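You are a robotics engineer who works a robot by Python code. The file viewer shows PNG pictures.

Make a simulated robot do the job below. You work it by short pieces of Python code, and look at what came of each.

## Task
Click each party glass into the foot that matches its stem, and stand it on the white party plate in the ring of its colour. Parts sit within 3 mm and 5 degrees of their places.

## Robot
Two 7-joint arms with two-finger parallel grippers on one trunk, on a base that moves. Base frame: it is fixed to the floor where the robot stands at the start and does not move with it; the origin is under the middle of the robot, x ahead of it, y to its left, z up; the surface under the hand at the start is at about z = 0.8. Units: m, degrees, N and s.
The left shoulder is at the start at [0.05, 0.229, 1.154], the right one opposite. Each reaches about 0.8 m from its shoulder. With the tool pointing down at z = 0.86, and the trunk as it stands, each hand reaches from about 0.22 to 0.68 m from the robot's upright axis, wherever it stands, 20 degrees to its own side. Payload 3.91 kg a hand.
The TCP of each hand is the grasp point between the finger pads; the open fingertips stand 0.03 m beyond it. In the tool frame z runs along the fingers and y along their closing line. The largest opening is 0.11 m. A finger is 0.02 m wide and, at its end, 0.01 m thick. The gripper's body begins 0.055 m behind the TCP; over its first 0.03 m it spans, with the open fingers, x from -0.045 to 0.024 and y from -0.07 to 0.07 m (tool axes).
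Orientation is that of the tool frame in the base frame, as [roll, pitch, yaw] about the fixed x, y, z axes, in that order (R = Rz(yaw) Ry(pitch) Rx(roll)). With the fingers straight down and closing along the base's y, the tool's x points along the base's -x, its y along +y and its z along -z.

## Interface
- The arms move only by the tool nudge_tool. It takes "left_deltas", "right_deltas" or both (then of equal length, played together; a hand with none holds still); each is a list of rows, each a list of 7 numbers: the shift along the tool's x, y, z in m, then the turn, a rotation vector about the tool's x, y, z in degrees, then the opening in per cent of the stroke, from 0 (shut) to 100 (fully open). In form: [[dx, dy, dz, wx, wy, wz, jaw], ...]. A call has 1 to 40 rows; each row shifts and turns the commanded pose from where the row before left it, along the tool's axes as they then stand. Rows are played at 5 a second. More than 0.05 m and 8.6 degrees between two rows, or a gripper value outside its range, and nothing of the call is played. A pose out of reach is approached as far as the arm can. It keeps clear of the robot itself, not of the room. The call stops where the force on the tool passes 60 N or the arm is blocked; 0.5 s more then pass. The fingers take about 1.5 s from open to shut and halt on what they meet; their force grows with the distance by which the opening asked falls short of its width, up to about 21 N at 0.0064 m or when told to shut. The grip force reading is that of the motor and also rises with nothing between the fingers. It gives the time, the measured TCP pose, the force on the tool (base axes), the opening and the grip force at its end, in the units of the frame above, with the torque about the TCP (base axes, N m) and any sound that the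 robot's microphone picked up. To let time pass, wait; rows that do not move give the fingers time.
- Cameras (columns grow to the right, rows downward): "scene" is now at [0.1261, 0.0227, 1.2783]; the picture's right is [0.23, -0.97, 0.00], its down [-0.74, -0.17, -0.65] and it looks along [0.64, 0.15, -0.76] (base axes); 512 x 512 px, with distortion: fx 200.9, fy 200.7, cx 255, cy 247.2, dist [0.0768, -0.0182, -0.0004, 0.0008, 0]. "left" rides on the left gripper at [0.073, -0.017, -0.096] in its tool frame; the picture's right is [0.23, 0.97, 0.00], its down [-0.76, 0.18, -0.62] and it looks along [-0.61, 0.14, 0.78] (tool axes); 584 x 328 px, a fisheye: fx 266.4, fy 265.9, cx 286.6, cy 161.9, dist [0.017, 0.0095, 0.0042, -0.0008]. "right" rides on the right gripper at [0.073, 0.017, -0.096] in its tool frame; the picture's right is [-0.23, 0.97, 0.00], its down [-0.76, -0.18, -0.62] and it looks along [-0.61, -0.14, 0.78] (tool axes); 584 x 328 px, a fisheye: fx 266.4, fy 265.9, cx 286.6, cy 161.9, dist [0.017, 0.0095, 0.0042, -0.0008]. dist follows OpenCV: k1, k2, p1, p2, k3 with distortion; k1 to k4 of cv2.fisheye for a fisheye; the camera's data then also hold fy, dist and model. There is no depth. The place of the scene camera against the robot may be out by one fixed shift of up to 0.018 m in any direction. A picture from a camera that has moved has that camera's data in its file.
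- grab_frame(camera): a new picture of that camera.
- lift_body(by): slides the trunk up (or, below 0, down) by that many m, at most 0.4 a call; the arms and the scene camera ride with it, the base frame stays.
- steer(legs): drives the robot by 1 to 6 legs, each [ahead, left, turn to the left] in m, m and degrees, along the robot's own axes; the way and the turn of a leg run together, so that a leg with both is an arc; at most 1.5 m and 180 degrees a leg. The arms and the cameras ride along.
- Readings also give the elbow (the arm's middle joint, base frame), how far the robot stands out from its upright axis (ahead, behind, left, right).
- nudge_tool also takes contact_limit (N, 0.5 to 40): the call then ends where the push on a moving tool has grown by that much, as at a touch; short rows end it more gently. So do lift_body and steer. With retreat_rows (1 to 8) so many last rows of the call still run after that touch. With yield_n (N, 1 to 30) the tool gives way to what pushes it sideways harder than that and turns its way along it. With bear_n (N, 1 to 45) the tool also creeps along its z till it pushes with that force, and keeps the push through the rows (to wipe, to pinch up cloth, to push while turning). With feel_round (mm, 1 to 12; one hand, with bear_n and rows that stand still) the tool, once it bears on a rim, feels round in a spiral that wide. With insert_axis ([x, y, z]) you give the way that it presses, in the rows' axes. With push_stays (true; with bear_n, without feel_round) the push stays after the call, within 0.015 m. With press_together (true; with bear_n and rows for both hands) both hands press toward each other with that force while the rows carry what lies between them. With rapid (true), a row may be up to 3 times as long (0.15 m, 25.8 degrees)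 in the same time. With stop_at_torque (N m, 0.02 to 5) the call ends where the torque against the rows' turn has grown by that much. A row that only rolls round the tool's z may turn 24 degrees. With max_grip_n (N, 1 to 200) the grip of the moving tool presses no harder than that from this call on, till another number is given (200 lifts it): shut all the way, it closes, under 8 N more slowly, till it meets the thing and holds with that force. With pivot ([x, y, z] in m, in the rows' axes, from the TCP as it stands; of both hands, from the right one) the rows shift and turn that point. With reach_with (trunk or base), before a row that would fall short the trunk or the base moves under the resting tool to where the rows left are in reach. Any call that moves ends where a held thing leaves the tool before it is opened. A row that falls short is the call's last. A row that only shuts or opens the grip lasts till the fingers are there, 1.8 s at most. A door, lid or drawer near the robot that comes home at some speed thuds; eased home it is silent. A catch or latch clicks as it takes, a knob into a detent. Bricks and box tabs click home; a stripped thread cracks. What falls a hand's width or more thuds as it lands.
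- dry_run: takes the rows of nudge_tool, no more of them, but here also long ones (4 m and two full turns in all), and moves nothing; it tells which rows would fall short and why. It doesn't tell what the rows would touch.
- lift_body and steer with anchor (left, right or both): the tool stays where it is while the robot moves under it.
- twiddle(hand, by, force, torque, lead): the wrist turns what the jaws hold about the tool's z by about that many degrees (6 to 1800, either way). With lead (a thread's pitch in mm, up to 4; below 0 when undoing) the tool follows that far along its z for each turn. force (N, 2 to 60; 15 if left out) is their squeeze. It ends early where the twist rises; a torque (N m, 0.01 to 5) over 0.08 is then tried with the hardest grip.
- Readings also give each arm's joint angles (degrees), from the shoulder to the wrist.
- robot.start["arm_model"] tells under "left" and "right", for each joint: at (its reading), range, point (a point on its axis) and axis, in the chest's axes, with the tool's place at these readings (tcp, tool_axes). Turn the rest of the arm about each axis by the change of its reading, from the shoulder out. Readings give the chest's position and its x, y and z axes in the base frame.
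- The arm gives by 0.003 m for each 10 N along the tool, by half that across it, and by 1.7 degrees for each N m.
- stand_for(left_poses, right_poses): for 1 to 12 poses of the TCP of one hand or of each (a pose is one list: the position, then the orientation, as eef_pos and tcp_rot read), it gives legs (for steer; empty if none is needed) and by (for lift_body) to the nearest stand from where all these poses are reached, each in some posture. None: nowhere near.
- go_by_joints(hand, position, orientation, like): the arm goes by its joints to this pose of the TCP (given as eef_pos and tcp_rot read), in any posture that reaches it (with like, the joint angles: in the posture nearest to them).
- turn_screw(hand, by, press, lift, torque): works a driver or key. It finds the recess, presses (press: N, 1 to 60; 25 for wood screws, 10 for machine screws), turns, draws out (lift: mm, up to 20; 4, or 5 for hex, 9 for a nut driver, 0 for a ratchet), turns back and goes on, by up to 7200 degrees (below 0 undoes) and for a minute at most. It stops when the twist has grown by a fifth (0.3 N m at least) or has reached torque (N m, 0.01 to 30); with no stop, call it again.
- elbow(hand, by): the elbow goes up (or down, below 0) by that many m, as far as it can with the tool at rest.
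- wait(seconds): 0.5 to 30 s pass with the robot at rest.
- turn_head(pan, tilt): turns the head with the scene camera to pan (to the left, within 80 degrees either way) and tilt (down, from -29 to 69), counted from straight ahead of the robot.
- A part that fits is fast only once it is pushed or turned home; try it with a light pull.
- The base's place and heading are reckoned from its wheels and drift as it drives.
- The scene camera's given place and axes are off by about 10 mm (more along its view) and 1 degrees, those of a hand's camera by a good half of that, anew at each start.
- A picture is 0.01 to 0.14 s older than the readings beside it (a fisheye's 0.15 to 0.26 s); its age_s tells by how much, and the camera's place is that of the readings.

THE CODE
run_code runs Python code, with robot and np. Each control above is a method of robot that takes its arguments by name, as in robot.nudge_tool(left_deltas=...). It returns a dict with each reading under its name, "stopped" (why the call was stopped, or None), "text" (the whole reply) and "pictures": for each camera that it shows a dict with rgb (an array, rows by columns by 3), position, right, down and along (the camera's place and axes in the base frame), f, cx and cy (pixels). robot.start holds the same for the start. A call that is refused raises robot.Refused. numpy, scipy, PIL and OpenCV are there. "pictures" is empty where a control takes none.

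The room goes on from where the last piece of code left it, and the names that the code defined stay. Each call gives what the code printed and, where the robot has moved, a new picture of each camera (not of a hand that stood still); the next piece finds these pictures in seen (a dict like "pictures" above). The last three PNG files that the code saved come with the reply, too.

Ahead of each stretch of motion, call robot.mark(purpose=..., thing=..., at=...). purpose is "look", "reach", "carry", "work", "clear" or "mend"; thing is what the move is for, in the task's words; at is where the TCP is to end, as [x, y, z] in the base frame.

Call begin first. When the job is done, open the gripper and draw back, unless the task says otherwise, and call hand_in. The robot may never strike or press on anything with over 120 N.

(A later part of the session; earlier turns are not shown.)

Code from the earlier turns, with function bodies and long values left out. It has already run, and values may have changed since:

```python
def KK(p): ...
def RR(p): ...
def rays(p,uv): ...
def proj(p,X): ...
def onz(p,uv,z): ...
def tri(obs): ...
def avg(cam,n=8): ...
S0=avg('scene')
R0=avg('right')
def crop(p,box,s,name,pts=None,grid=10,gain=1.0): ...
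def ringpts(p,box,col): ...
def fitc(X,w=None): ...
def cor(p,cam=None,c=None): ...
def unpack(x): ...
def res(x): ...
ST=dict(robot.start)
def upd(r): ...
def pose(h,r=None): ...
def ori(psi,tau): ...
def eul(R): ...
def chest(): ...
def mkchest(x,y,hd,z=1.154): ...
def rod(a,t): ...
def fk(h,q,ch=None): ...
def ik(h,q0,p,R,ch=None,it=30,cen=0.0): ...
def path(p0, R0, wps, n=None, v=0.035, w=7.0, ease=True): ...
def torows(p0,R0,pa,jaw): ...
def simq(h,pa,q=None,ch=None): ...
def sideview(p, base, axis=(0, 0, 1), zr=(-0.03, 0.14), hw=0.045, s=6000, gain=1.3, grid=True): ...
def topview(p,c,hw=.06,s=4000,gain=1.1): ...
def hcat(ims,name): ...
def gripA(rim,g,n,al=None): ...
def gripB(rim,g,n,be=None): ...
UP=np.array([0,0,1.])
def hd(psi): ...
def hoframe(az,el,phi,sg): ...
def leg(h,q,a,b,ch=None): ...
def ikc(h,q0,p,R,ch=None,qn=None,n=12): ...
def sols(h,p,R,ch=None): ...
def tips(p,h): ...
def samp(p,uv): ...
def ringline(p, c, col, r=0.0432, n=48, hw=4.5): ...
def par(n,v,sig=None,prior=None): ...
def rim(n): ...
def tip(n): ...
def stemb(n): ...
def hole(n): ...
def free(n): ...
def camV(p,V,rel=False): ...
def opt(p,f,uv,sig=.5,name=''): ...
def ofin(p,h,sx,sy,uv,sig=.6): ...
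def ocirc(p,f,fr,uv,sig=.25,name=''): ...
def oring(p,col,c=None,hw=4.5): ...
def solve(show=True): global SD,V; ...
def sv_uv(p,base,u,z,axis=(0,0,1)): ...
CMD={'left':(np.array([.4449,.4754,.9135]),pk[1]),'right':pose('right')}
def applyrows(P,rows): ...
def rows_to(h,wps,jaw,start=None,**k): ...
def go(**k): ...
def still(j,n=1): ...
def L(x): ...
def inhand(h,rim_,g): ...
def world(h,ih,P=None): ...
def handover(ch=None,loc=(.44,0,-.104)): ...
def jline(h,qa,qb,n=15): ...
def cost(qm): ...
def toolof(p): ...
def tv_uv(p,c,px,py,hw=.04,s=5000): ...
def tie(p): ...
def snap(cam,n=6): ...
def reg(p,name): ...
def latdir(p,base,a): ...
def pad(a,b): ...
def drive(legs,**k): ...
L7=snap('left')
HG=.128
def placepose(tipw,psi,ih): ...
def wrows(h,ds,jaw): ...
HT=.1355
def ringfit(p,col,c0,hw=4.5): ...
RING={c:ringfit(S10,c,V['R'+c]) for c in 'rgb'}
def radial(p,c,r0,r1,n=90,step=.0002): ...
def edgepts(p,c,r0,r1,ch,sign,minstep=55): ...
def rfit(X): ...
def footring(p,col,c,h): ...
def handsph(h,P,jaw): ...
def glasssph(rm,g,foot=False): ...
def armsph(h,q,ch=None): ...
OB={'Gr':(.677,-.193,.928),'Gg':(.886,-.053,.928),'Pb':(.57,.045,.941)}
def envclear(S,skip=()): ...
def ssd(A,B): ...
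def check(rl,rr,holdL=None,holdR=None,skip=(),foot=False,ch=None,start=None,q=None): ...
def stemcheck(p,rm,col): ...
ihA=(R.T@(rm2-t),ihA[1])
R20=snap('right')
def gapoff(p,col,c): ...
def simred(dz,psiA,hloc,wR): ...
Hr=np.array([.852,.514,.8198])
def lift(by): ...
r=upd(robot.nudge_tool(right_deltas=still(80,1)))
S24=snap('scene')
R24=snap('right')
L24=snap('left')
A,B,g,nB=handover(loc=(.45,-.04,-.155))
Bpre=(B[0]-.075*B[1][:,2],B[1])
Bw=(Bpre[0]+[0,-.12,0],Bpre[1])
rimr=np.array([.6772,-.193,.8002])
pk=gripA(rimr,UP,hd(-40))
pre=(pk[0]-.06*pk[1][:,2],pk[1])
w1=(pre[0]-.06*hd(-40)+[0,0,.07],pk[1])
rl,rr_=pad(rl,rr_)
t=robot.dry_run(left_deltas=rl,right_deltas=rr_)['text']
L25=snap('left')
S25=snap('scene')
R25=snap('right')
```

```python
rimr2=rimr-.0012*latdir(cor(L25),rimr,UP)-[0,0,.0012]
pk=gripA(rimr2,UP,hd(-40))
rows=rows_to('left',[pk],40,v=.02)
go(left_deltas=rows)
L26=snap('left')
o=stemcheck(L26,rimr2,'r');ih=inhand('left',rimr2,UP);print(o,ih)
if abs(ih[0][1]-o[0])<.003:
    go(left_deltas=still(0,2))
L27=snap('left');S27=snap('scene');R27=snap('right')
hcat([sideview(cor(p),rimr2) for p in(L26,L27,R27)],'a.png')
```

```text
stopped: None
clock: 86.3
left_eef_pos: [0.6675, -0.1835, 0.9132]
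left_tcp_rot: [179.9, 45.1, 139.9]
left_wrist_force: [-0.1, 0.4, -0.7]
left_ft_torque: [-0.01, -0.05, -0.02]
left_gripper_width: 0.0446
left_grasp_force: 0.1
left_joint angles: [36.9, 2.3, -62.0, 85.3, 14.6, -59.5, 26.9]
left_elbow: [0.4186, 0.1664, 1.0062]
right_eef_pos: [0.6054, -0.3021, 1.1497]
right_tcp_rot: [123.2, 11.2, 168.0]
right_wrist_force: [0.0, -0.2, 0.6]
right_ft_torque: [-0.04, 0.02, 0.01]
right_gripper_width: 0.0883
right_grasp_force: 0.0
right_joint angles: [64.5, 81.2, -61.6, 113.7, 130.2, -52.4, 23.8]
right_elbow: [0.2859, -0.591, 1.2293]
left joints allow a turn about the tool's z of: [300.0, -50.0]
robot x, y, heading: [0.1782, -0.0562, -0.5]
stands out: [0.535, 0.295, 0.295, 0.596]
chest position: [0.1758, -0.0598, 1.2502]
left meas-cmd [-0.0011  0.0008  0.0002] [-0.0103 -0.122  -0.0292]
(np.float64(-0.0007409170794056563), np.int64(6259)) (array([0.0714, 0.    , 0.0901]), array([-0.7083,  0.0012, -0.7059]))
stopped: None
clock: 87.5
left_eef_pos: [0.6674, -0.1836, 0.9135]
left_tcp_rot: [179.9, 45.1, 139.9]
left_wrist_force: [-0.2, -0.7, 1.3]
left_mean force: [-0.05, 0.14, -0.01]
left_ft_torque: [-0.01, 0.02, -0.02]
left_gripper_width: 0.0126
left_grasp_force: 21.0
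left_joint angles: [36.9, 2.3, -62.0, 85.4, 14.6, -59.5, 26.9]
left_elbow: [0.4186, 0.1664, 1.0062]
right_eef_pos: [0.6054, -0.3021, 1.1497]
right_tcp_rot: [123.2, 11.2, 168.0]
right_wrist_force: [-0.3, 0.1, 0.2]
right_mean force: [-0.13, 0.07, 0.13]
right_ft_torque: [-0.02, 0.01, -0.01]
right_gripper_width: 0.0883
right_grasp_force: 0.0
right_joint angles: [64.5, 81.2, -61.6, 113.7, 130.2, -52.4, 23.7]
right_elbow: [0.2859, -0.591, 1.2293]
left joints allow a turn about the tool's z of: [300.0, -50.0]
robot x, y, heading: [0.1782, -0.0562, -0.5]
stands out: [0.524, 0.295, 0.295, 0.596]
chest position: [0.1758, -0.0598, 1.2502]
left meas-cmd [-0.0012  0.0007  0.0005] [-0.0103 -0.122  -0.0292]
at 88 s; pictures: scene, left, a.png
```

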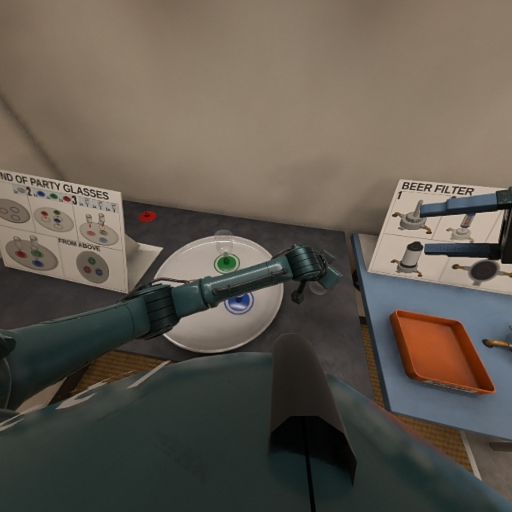

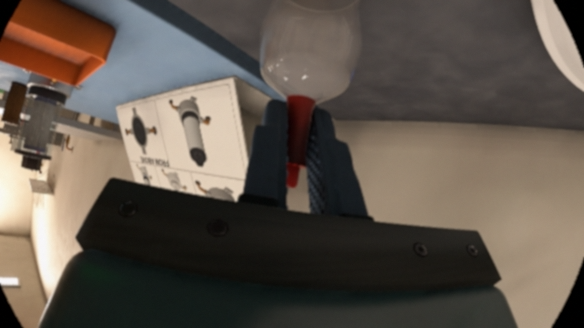

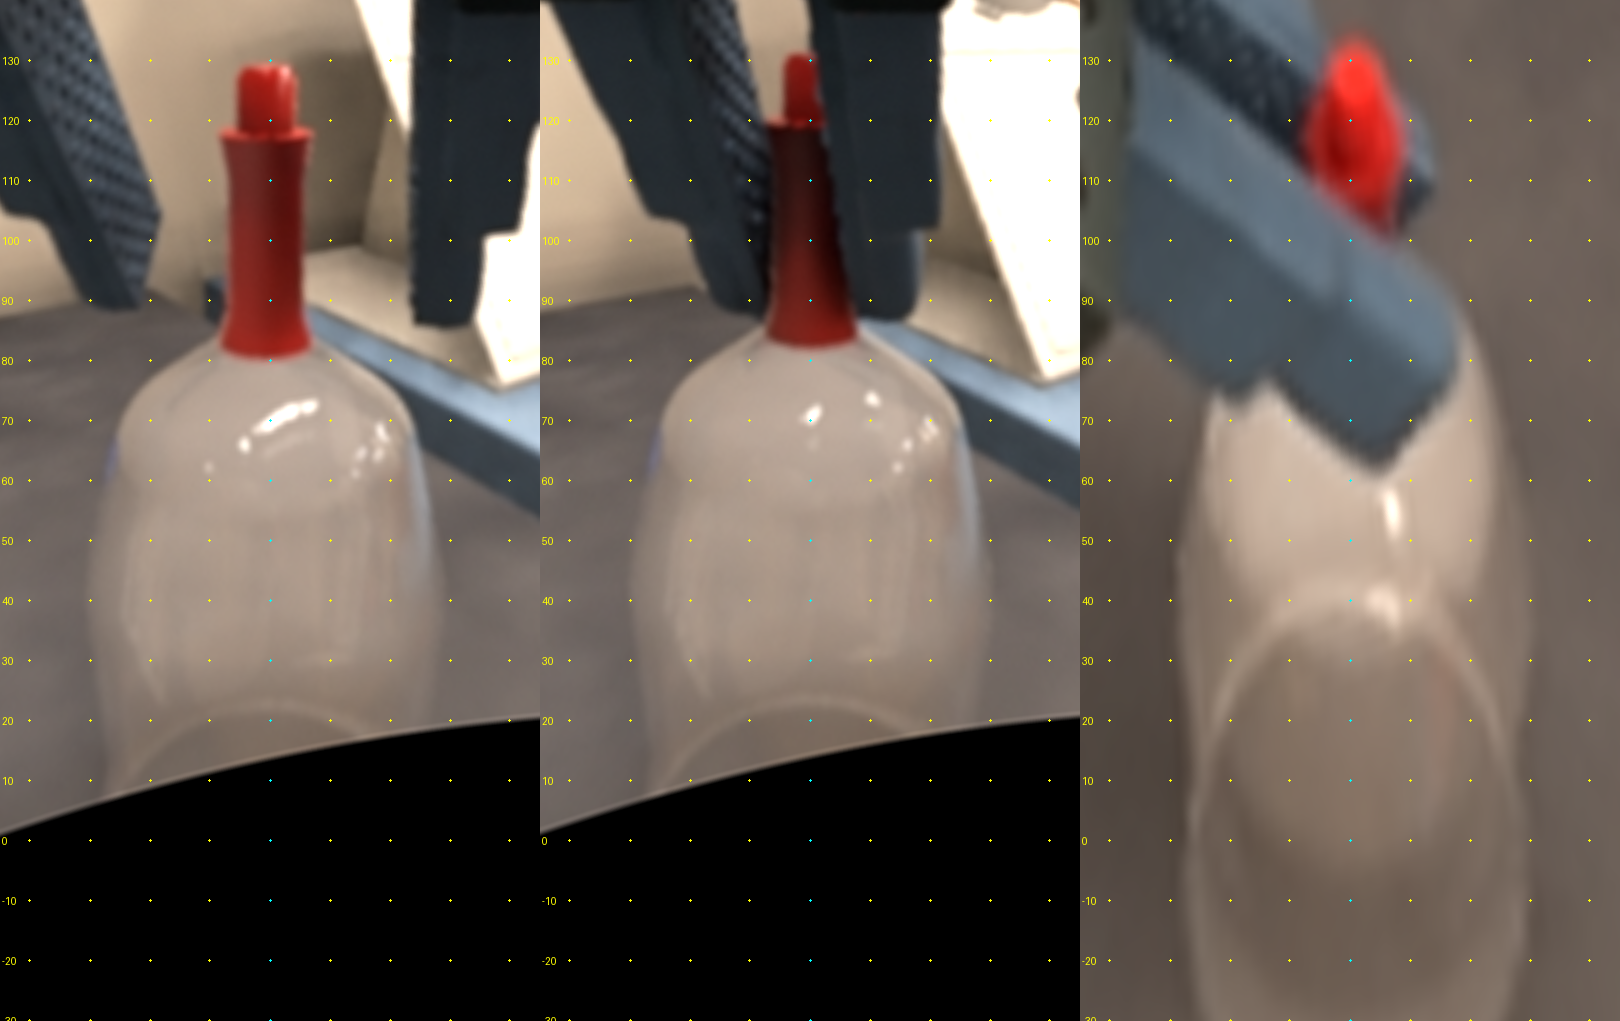

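```python
up=(CMD['left'][0]+[-.005,.004,.055],CMD['left'][1])
rl=rows_to('left',[up,A],0);rr_=still(80,len(rl)-9)+rows_to('right',[Bpre],80,n=9)
rl+=still(0,1);rr_+=still(80,1)
check(rl,rr_,holdL=ihA,skip=('Gr',))
t=robot.dry_run(left_deltas=rl,right_deltas=rr_)['text'];print(t,len(rl))
if 'every' in t:
    robot.mark(purpose='carry',thing='red party glass',at=L(A[0]))
    go(left_deltas=rl,right_deltas=rr_); del OB['Gr']
    L28=snap('left');S28=snap('scene');R28=snap('right')
    rm,gg=world('left',ihA,L28['tool']['left'])
    hcat([sideview(cor(p),rm,gg,gain=1.2) for p in(L28,R28,S28)],'a.png')
```

```text
{'left': (np.float64(0.056), 'Pb', 0), 'right': (np.float64(0.254), 'Pb', 26), 'hh': (np.float64(0.023), 26)} 0.0001 {'left': array([ 18., -10.,   4., 104.,  70., -97., 120.]), 'right': array([ 71.,  65., -67., 122., 107., -44.,  52.])}
every row is in reach 28
stopped: None
clock: 93.4
left_eef_pos: [0.6209, -0.0432, 1.0682]
left_tcp_rot: [179.4, -80.1, -85.0]
left_wrist_force: [0.0, -0.3, 0.1]
left_ft_torque: [-0.02, -0.04, -0.02]
left_gripper_width: 0.0126
left_grasp_force: 20.7
left_joint angles: [17.6, -6.4, 0.9, 103.8, 73.0, -93.4, 121.2]
left_elbow: [0.3371, 0.1348, 0.9614]
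right_eef_pos: [0.6079, -0.184, 1.1514]
right_tcp_rot: [123.2, 11.2, 167.9]
right_wrist_force: [0.2, -0.4, -0.9]
right_ft_torque: [0.03, 0.02, 0.0]
right_gripper_width: 0.0883
right_grasp_force: 0.1
right_joint angles: [69.8, 65.2, -66.0, 121.6, 105.9, -44.4, 52.8]
right_elbow: [0.364, -0.5633, 1.2083]
left joints allow a turn about the tool's z of: [290.0, -10.0]
right joints allow a turn about the tool's z of: [120.0, -220.0]
robot x, y, heading: [0.1782, -0.0562, -0.5]
stands out: [0.496, 0.295, 0.295, 0.571]
chest position: [0.1758, -0.0598, 1.2508]
left meas-cmd [ 0.     -0.0005 -0.0001] [-0.1028  0.0833 -0.3217]
right meas-cmd [ 0.001   0.0003 -0.0003] [ 0.1672  0.07   -0.2008]
at 93 s; pictures: scene, right, left, a.png
```

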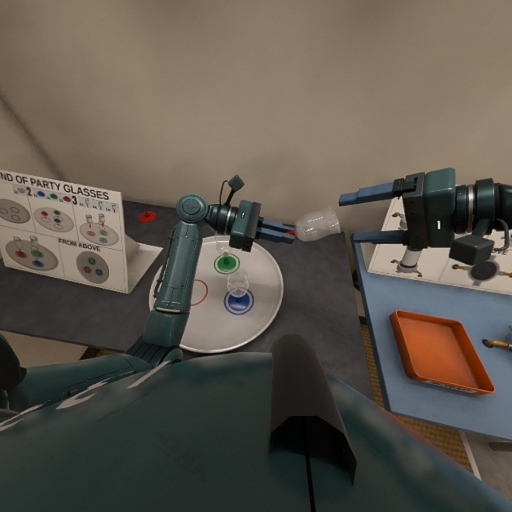

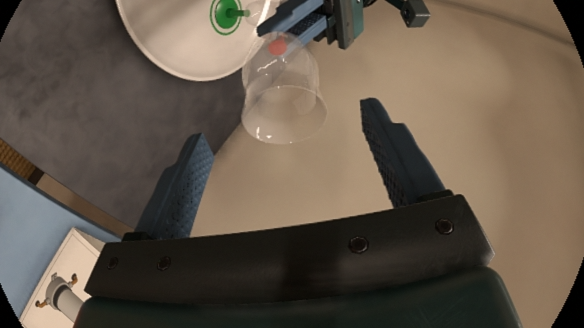

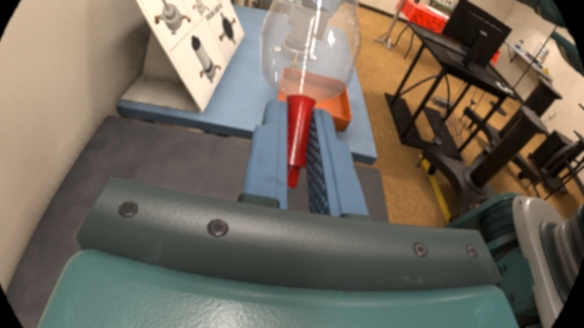

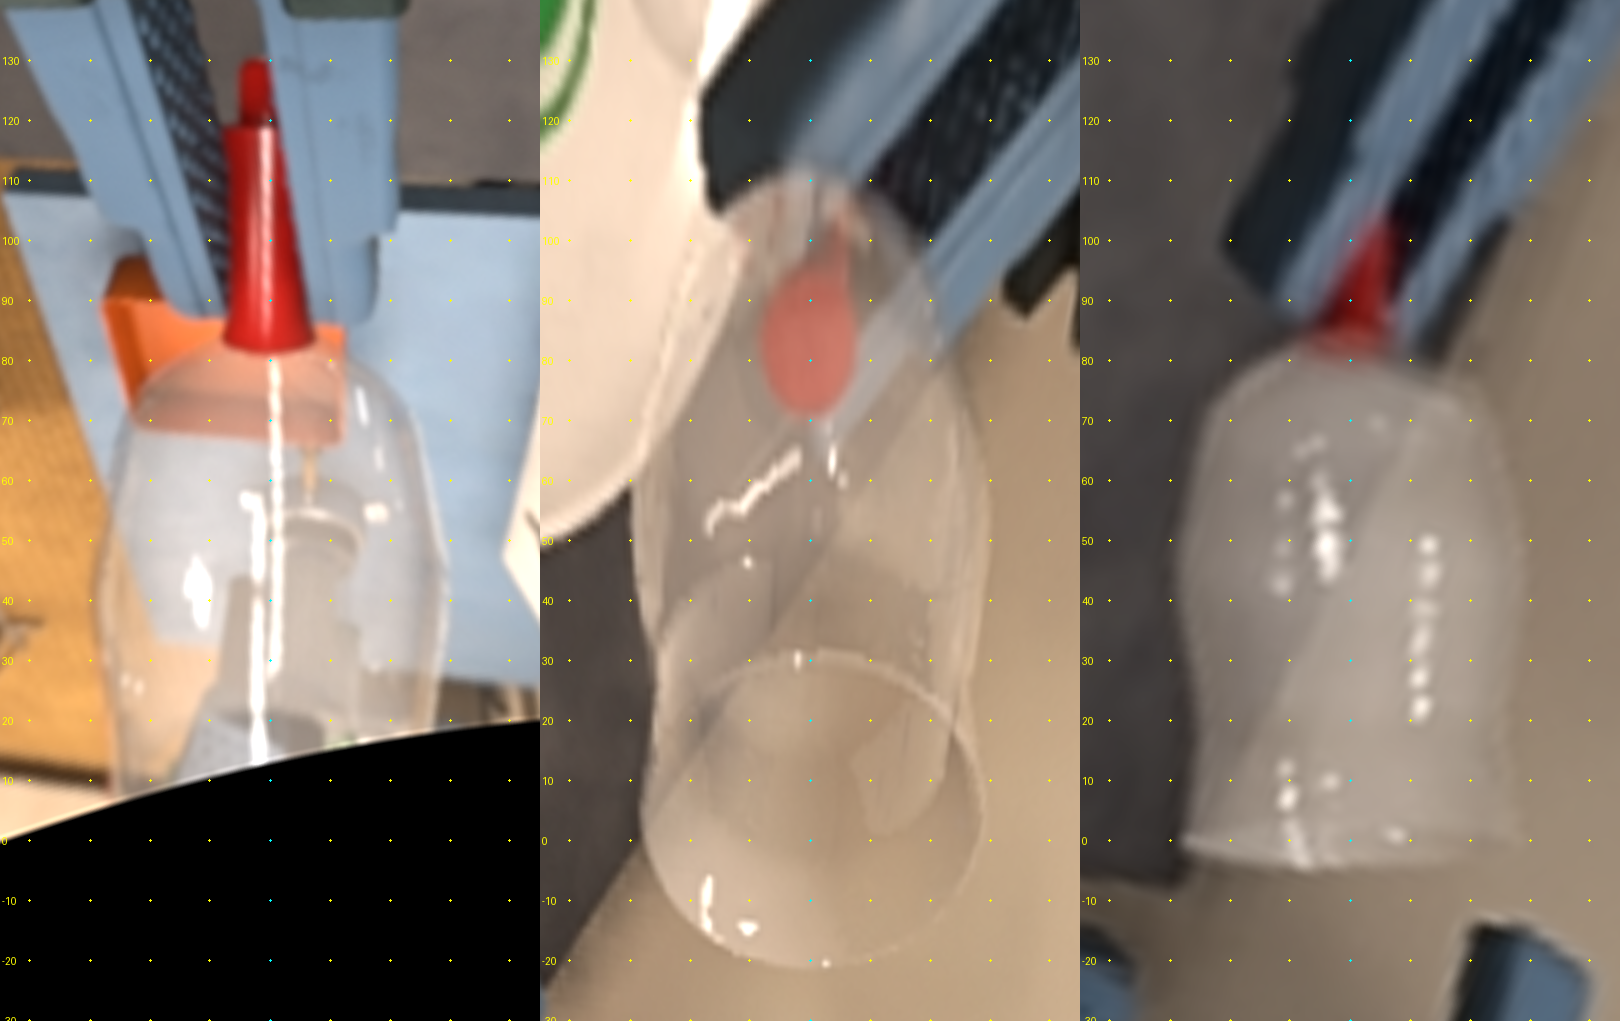

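```python
gg/=np.linalg.norm(gg)
n_=nB-(nB@gg)*gg;n_/=np.linalg.norm(n_)
rm2=rm-.0007*gg-.0005*n_
B=gripB(rm2,gg,n_)
print(CMD['right'][0]-R28['tool']['right'][0])
CMD['right']=(.5*(CMD['right'][0]+R28['tool']['right'][0]),CMD['right'][1])
rows=rows_to('right',[B],72,v=.02)+still(0,2)
t=robot.dry_run(right_deltas=rows)['text'];print(t)
if 'every' in t:
    robot.mark(purpose='reach',thing='red party glass',at=L(B[0]))
    go(right_deltas=rows)
    L29=snap('left');S29=snap('scene');R29=snap('right')
    hcat([sideview(cor(p),rm2,gg,gain=1.2) for p in(L29,R29,S29)],'a.png')
    hcat([topview(cor(p),Hr,hw=.05,s=4000) for p in(R24,S29,L7)],'b.png')
```

```text
[-0.0012 -0.0005  0.0009]
every row is in reach
stopped: None
clock: 96.0
left_eef_pos: [0.621, -0.0433, 1.0678]
left_tcp_rot: [179.9, -79.9, -85.6]
left_wrist_force: [-0.3, 0.2, -0.9]
left_mean force: [0.1, 0.13, -0.69]
left_ft_torque: [0.07, 0.0, 0.01]
left_gripper_width: 0.0126
left_grasp_force: 20.8
left_joint angles: [17.6, -6.4, 0.8, 103.8, 72.9, -93.4, 121.0]
left_elbow: [0.3371, 0.1348, 0.9614]
right_eef_pos: [0.6268, -0.1269, 1.1115]
right_tcp_rot: [122.8, 11.5, 167.8]
right_wrist_force: [0.3, 0.5, -0.1]
right_mean force: [-0.3, 0.0, 0.56]
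right_ft_torque: [0.0, 0.02, -0.01]
right_gripper_width: 0.055
right_grasp_force: 21.1
right_joint angles: [69.6, 54.1, -73.2, 117.6, 92.3, -38.8, 61.3]
right_elbow: [0.4136, -0.5294, 1.1882]
right joints allow a turn about the tool's z of: [110.0, -230.0]
robot x, y, heading: [0.1782, -0.0562, -0.5]
stands out: [0.496, 0.295, 0.295, 0.535]
chest position: [0.1753, -0.059, 1.2495]
right meas-cmd [ 0.0001 -0.0016  0.0009] [ 0.4255 -0.0851  0.1021]
at 96 s; pictures: scene, right, a.png, b.png
```

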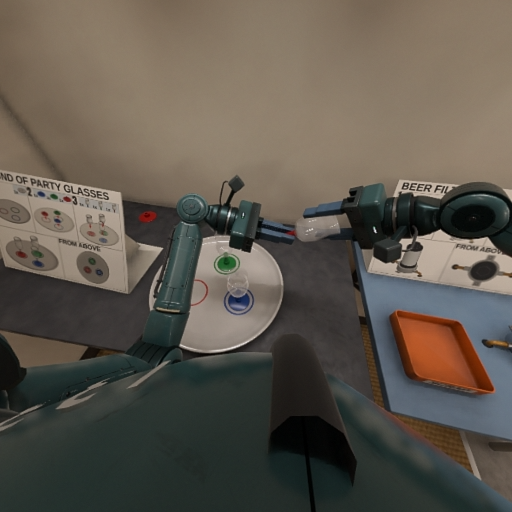

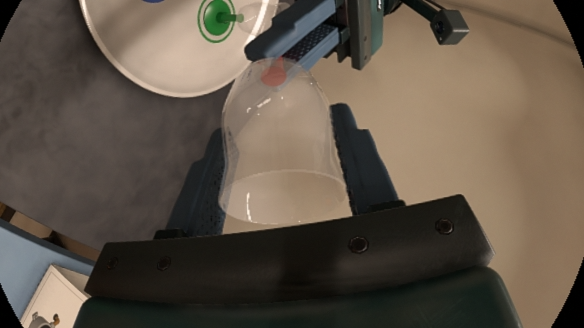

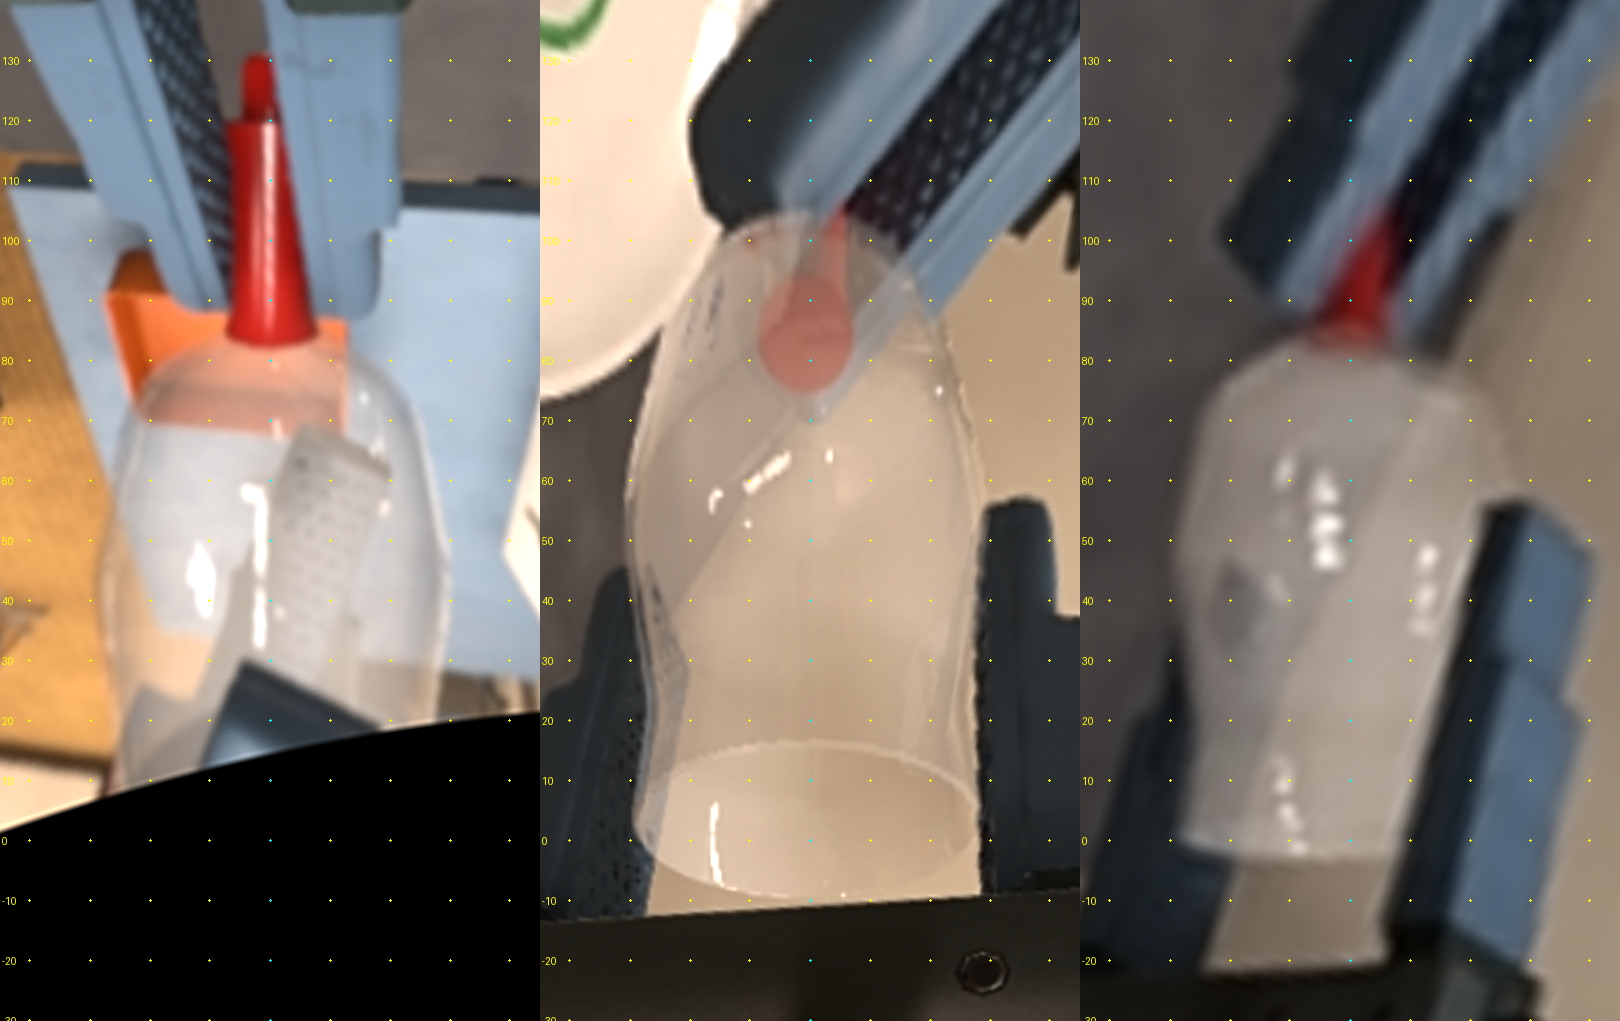

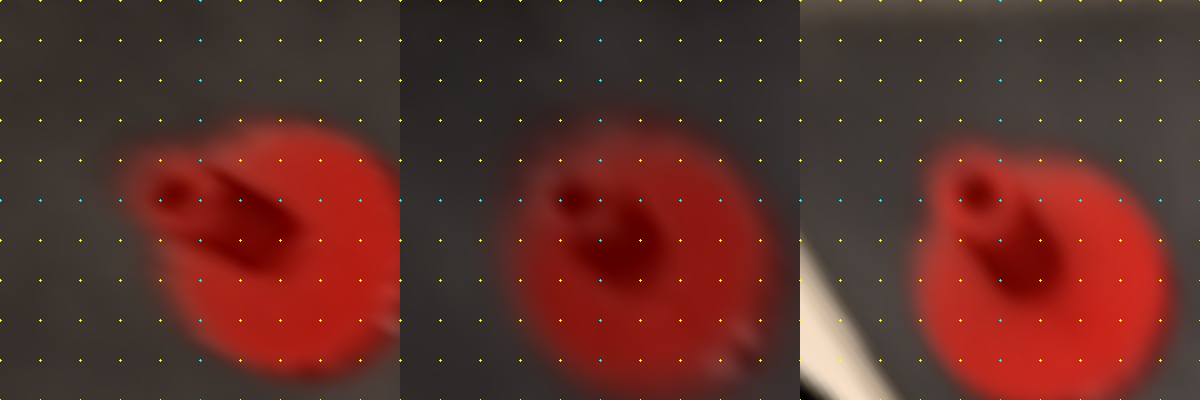

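```python
t,R=R29['tool']['right']; ihB=(R.T@(rm2+.0006*gg-t),R.T@gg); print(ihB,np.degrees(np.arctan2(ihB[1][0],ihB[1][2])))
ihB[0][1]=0;ihB[1][1]=0;be=np.degrees(np.arctan2(ihB[1][0],ihB[1][2]))
print('table back edge',onz(cor(R24),[(240,152),(300,180),(360,207),(100,82)],.8),'left edge',onz(cor(R24),[(536,141),(495,161)],.8))
Hr=np.array([.8533,.520,.8198])
back=(CMD['left'][0]-.05*CMD['left'][1][:,2],CMD['left'][1])
wait_=(np.array([.585,.05,1.115]),rod(UP,np.radians(25))@CMD['left'][1])
rl=still(40,2)+rows_to('left',[back,wait_],40,v=.025)
car=(np.array([.77,-.30,1.12]),ori(-10,be))
rr_=still(0,5)+rows_to('right',[car],0);rl,rr_=pad(rl,rr_)
print(robot.dry_run(left_deltas=rl,right_deltas=rr_)['text'],len(rl))
P,q=check(rl,rr_,holdR=ihB)
cp=chest()[0];ymax=0
for hdg,dy in[(0,0),(10,0),(20,0),(28,0),(35,0),(35,.1),(35,.2),(35,.3),(35,.41)]:
    ch=mkchest(cp[0],cp[1]+dy,hdg,cp[2]);P2={h:(ch[0]+ch[1]@(P[h][0]-cp),ch[1]@P[h][1]) for h in P}
    S={h:np.r_[handsph(h,P2[h],50),armsph(h,q[h],ch)] for h in P};S['right']=np.r_[S['right'],glasssph(*world('right',ihB,P2['right']))]
    print(hdg,dy,envclear(S['left']),envclear(S['right']),(S['left'][:,1]+S['left'][:,3]).max().round(3),P2['right'][0])
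tgt=placepose(Hr+[0,0,.013],25,ihB);mid=(tgt[0]+[-.003,-.003,.06],tgt[1])
r2=rows_to('right',[mid,tgt,(tgt[0]-[0,0,.03],tgt[1])],0,start=P2['right'])
P3,q3=check(None,r2,holdR=ihB,ch=ch,start=P2,q=q)
for psi in(60,90,120):
    t2=placepose(RING['r']+[0,0,HT-HG],psi,ihB)
    wps=[(np.array([.845,.48,.985]),ori(25,be)),(np.array([.82,.33,1.02]),ori(25+.25*(psi-25),be)),(np.array([.70,.245,1.01]),ori(25+.6*(psi-25),be)),(t2[0]+[.02,.012,.05],t2[1]),t2]
    r3=rows_to('right',wps,0,start=P3['right']);print(psi);check(None,r3,holdR=ihB,foot=True,ch=ch,start=P3,q=q3)
```

```text
(array([-0.0073,  0.0005, -0.019 ]), array([ 0.3412, -0.0052,  0.94  ])) 19.951866361391414
table back edge [[0.9451 0.3135 0.8   ]
 [0.9365 0.4875 0.8   ]
 [0.9204 0.7693 0.8   ]
 [0.953  0.0362 0.8   ]] left edge [[0.3466 0.8454 0.8   ]
 [0.4896 0.847  0.8   ]]
every row is in reach 16
{'left': (np.float64(0.088), 'Pb', 0), 'right': (np.float64(0.125), 'Pb', 0), 'hh': (np.float64(0.009), 2)} 0.0 {'left': array([  6.,  -4.,  12., 131.,  66., -88., 138.]), 'right': array([ 94.,  40., -86.,  83.,  76., -84.,  52.])}
0 0 (np.float64(0.143), 'Pb') (np.float64(0.161), 'wall') 0.26 [ 0.77 -0.3   1.12]
10 0 (np.float64(0.159), 'Pb') (np.float64(0.127), 'wall') 0.311 [ 0.8028 -0.1931  1.12  ]
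20 0 (np.float64(0.174), 'card') (np.float64(0.108), 'wall') 0.353 [ 0.8166 -0.0821  1.12  ]
28 0 (np.float64(0.185), 'card') (np.float64(0.1), 'wall') 0.377 [0.8135 0.0074 1.12  ]
35 0 (np.float64(0.193), 'card') (np.float64(0.104), 'wall') 0.393 [0.8007 0.0847 1.12  ]
35 0.1 (np.float64(0.174), 'card') (np.float64(0.099), 'wall') 0.493 [0.8007 0.1847 1.12  ]
35 0.2 (np.float64(0.174), 'card') (np.float64(0.094), 'wall') 0.593 [0.8007 0.2847 1.12  ]
35 0.3 (np.float64(0.174), 'card') (np.float64(0.089), 'wall') 0.693 [0.8007 0.3847 1.12  ]
35 0.41 (np.float64(0.174), 'card') (np.float64(0.084), 'wall') 0.803 [0.8007 0.4947 1.12  ]
{'left': (np.float64(0.182), 'card', 0), 'right': (np.float64(0.031), 'wall', 6), 'hh': (np.float64(0.268), 0)} 0.0 {'left': array([  6.,  -4.,  12., 131.,  66., -88., 138.]), 'right': array([ 74.,  28., -92.,  54.,  70., -59.,  43.])}
60
{'left': (np.float64(0.182), 'card', 0), 'right': (np.float64(0.031), 'card', 4), 'hh': (np.float64(0.301), 1)} 0.0 {'left': array([  6.,  -4.,  12., 131.,  66., -88., 138.]), 'right': array([  68.,  108., -115.,  141.,   47.,  -38.,   22.])}
90
{'left': (np.float64(0.182), 'card', 0), 'right': (np.float64(0.026), 'Pb', 18), 'hh': (np.float64(0.301), 1)} 0.0 {'left': array([  6.,  -4.,  12., 131.,  66., -88., 138.]), 'right': array([  67.,  107., -110.,  135.,   74.,  -38.,  -28.])}
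120
{'left': (np.float64(0.182), 'card', 0), 'right': (np.float64(0.029), 'Pb', 20), 'hh': (np.float64(0.301), 1)} 0.0 {'left': array([  6.,  -4.,  12., 131.,  66., -88., 138.]), 'right': array([  67.,  103., -106.,  130.,   89.,  -48.,  -66.])}
at 96 s; pictures: scene
```

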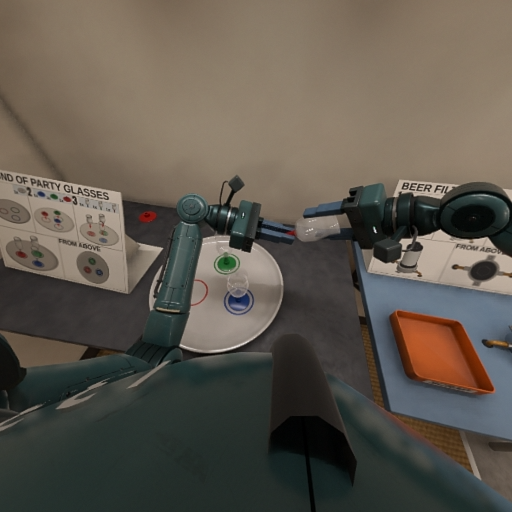

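```python
robot.mark(purpose='carry',thing='red party glass to the red foot',at=L(tgt[0]))
r=go(left_deltas=rl,right_deltas=rr_)
S30=snap('scene');R30=snap('right')
if not r['stopped'] and r['right_gripper_width']>.05:
    a=np.radians(35)
    drive([[0,0,35],[float(.39*np.sin(a)),float(.39*np.cos(a)),0]])
    L31=snap('left');S31=snap('scene');R31=snap('right')
    rm,gg=world('right',ihB,R31['tool']['right'])
    hcat([sideview(cor(p),rm,gg,s=5000) for p in(R31,S31,L31)],'a.png')
    hcat([topview(cor(p),Hr,hw=.05,s=4000) for p in(R31,S31)],'b.png')
```

```text
stopped: None
clock: 100.0
left_eef_pos: [0.585, 0.0505, 1.1178]
left_tcp_rot: [-179.5, -79.8, -60.8]
left_wrist_force: [-0.1, -0.1, -0.1]
left_ft_torque: [0.0, -0.02, -0.04]
left_gripper_width: 0.0436
left_grasp_force: 0.1
left_joint angles: [6.0, -3.1, 11.4, 131.7, 66.3, -87.8, 138.4]
left_elbow: [0.2766, 0.1526, 0.9449]
right_eef_pos: [0.7679, -0.3, 1.1199]
right_tcp_rot: [179.7, 19.9, 169.8]
right_wrist_force: [0.9, 0.6, -0.6]
right_ft_torque: [0.0, 0.01, -0.01]
right_gripper_width: 0.0532
right_grasp_force: 18.2
right_joint angles: [92.6, 41.0, -85.3, 83.7, 75.6, -84.2, 52.7]
right_elbow: [0.4707, -0.4771, 1.2605]
left joints allow a turn about the tool's z of: [320.0, 0.0]
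right joints allow a turn about the tool's z of: [120.0, -220.0]
robot x, y, heading: [0.1782, -0.0562, -0.5]
stands out: [0.617, 0.295, 0.325, 0.482]
chest position: [0.1754, -0.059, 1.2492]
left meas-cmd [0.     0.0005 0.0028] [ 0.2273  0.0141 -0.0385]
right meas-cmd [-0.0021 -0.     -0.0001] [ 0.2868  0.0016 -0.0978]
stopped in leg 1: the robot was blocked (the scanner: something stands in the base's way); the commanded pose is now the measured one clock: 106.3
left_eef_pos: [0.5194, 0.1887, 1.115]
left_tcp_rot: [-179.6, -79.6, -39.9]
left_wrist_force: [0.6, -0.3, -0.1]
left_ft_torque: [-0.02, -0.02, -0.01]
left_gripper_width: 0.0436
left_grasp_force: 0.0
left_joint angles: [5.4, -0.1, 9.8, 131.7, 67.5, -84.8, 139.6]
left_elbow: [0.1888, 0.1905, 0.9444]
right_eef_pos: [0.8138, -0.0733, 1.1179]
right_tcp_rot: [-180.0, 20.1, -169.2]
right_wrist_force: [-0.1, 0.9, -1.1]
right_ft_torque: [0.01, -0.01, 0.01]
right_gripper_width: 0.0532
right_grasp_force: 18.3
right_joint angles: [93.7, 41.0, -87.2, 83.9, 76.3, -83.4, 53.2]
right_elbow: [0.5979, -0.3476, 1.2679]
trunk travel left (down, up): [-0.471, 0.032]
robot x, y, heading: [0.1747, -0.0581, 20.6]
stands out: [0.617, 0.295, 0.325, 0.481]
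chest position: [0.1753, -0.059, 1.2491]
chest axes: [[0.9359, 0.3522, 0.0], [-0.3522, 0.9359, 0.0], [0.0, 0.0, 1.0]]
head pan, tilt: [13.2, 49.2]
stops so far: 1
stopped in leg 1: the robot was blocked (the scanner: something stands in the base's way); the commanded pose is now the measured one
left [0.0034 0.0013 0.    ]
right [-0.0008 -0.0008 -0.0021]
at 106 s; pictures: scene, right, left, a.png, b.png
```

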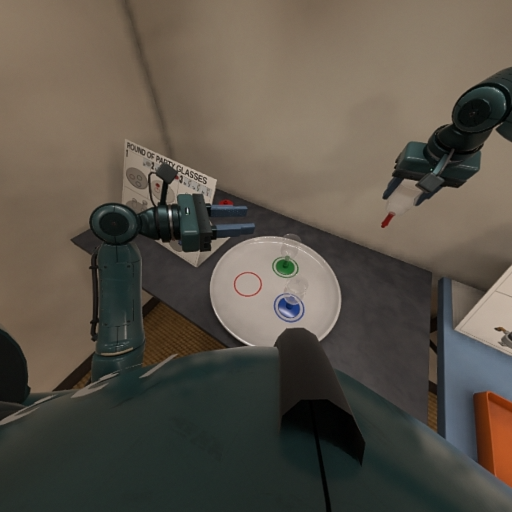

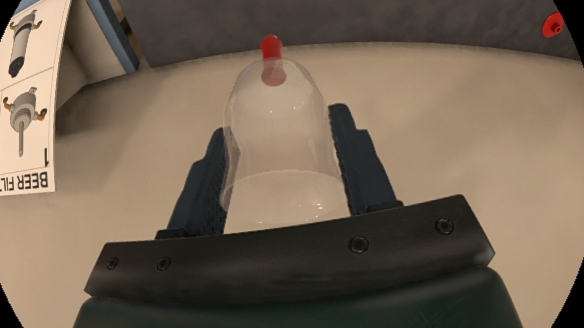

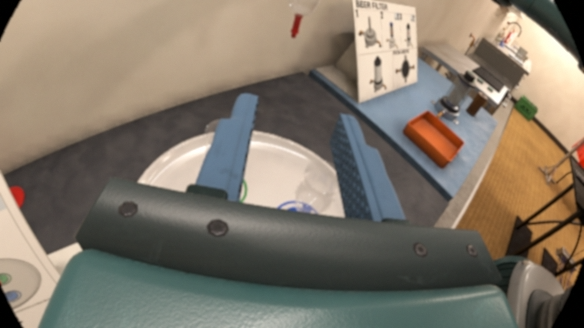

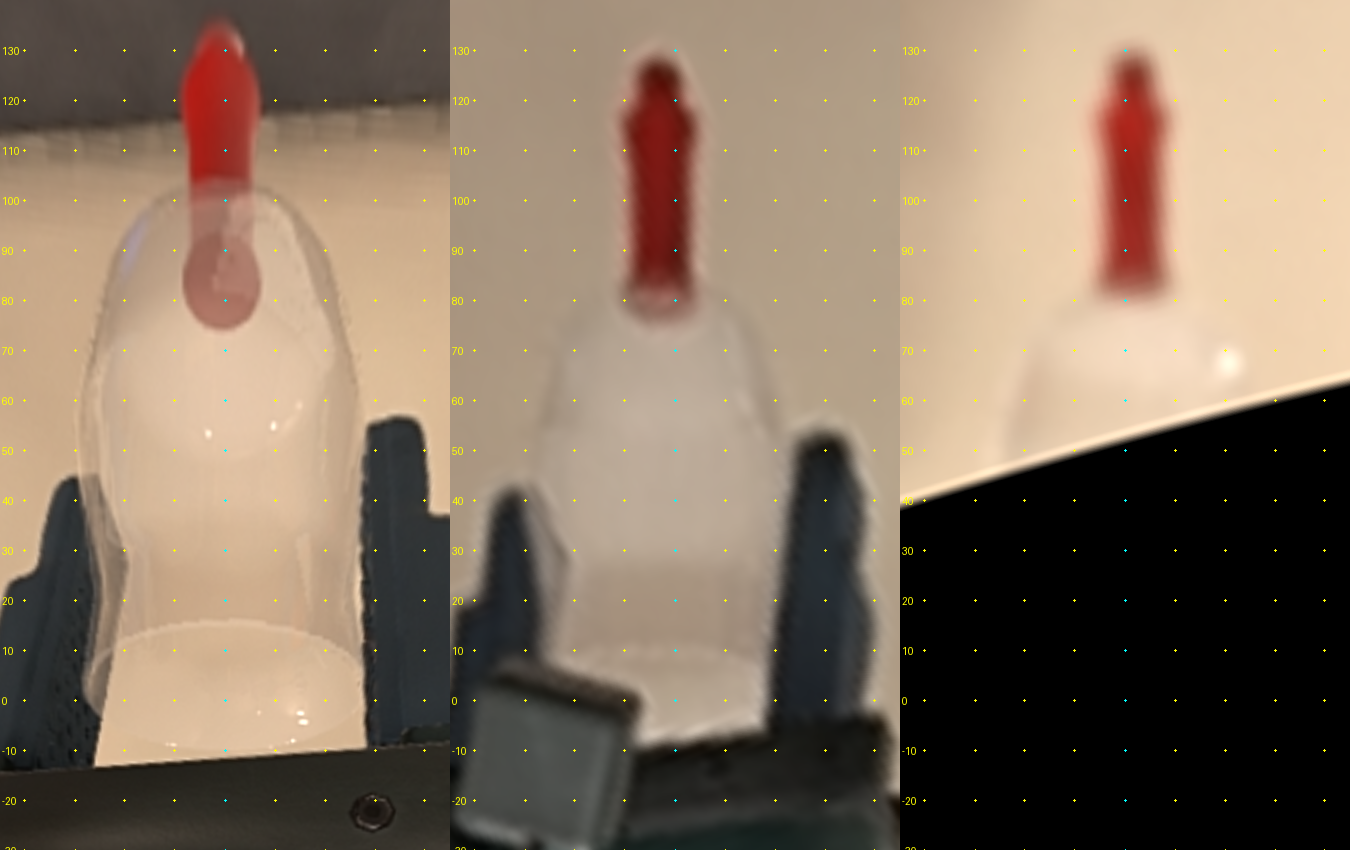

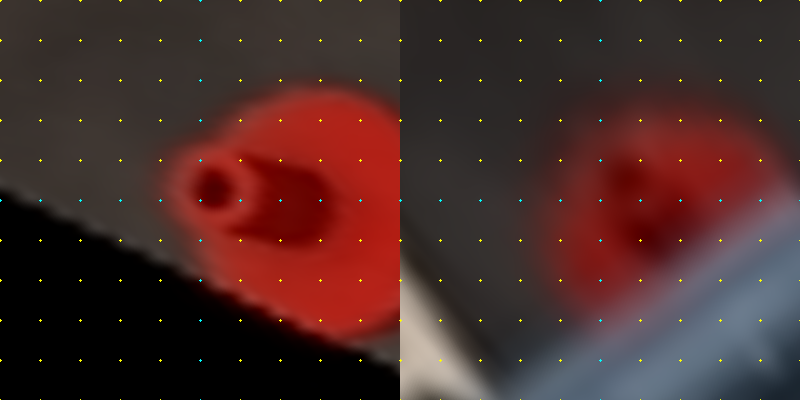

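```python
crop(S0,(256,256,512,512),4,'a.png',gain=1.8,grid=20)
hcat([crop(L31,(400,80,584,328),4,None,gain=1.3,grid=20),crop(S31,(380,250,512,460),4,None,gain=1.8,grid=20)],'b.png')
hcat([crop(R20,(350,0,584,150),4,None,gain=2,grid=20),crop(R25,(0,0,160,200),4,None,gain=1.6,grid=20)],'c.png')
print(onz(cor(S0),[(403,297),(388,254),(380,230),(452,338),(510,470)],0),onz(cor(S31),[(433,388),(433,322)],0),onz(cor(R0),[(417,100),(178,70),(150,0)],0))
print(tri([(cor(S0),(403,297)),(cor(S31),(433,388))]),tri([(cor(S0),(380,230)),(cor(S31),(433,322))]))
```

```text
[[ 1.0247 -0.8732  0.    ]
 [ 1.4141 -0.8535 -0.    ]
 [ 1.7011 -0.8397 -0.    ]
 [ 0.8056 -1.0818  0.    ]
 [ 0.2607 -1.1064  0.    ]] [[ 1.0093 -0.7631  0.    ]
 [ 1.4387 -0.7427  0.    ]] [[ 0.9854  0.0244  0.    ]
 [ 0.5826 -1.0746  0.    ]
 [ 0.2293 -1.0772  0.    ]]
(array([ 0.821 , -0.6203,  0.3196]), [0.0385, 0.0385]) (array([ 0.8831, -0.3932,  0.6659]), [0.0054, 0.0054])
at 106 s; pictures: a.png, b.png, c.png
```

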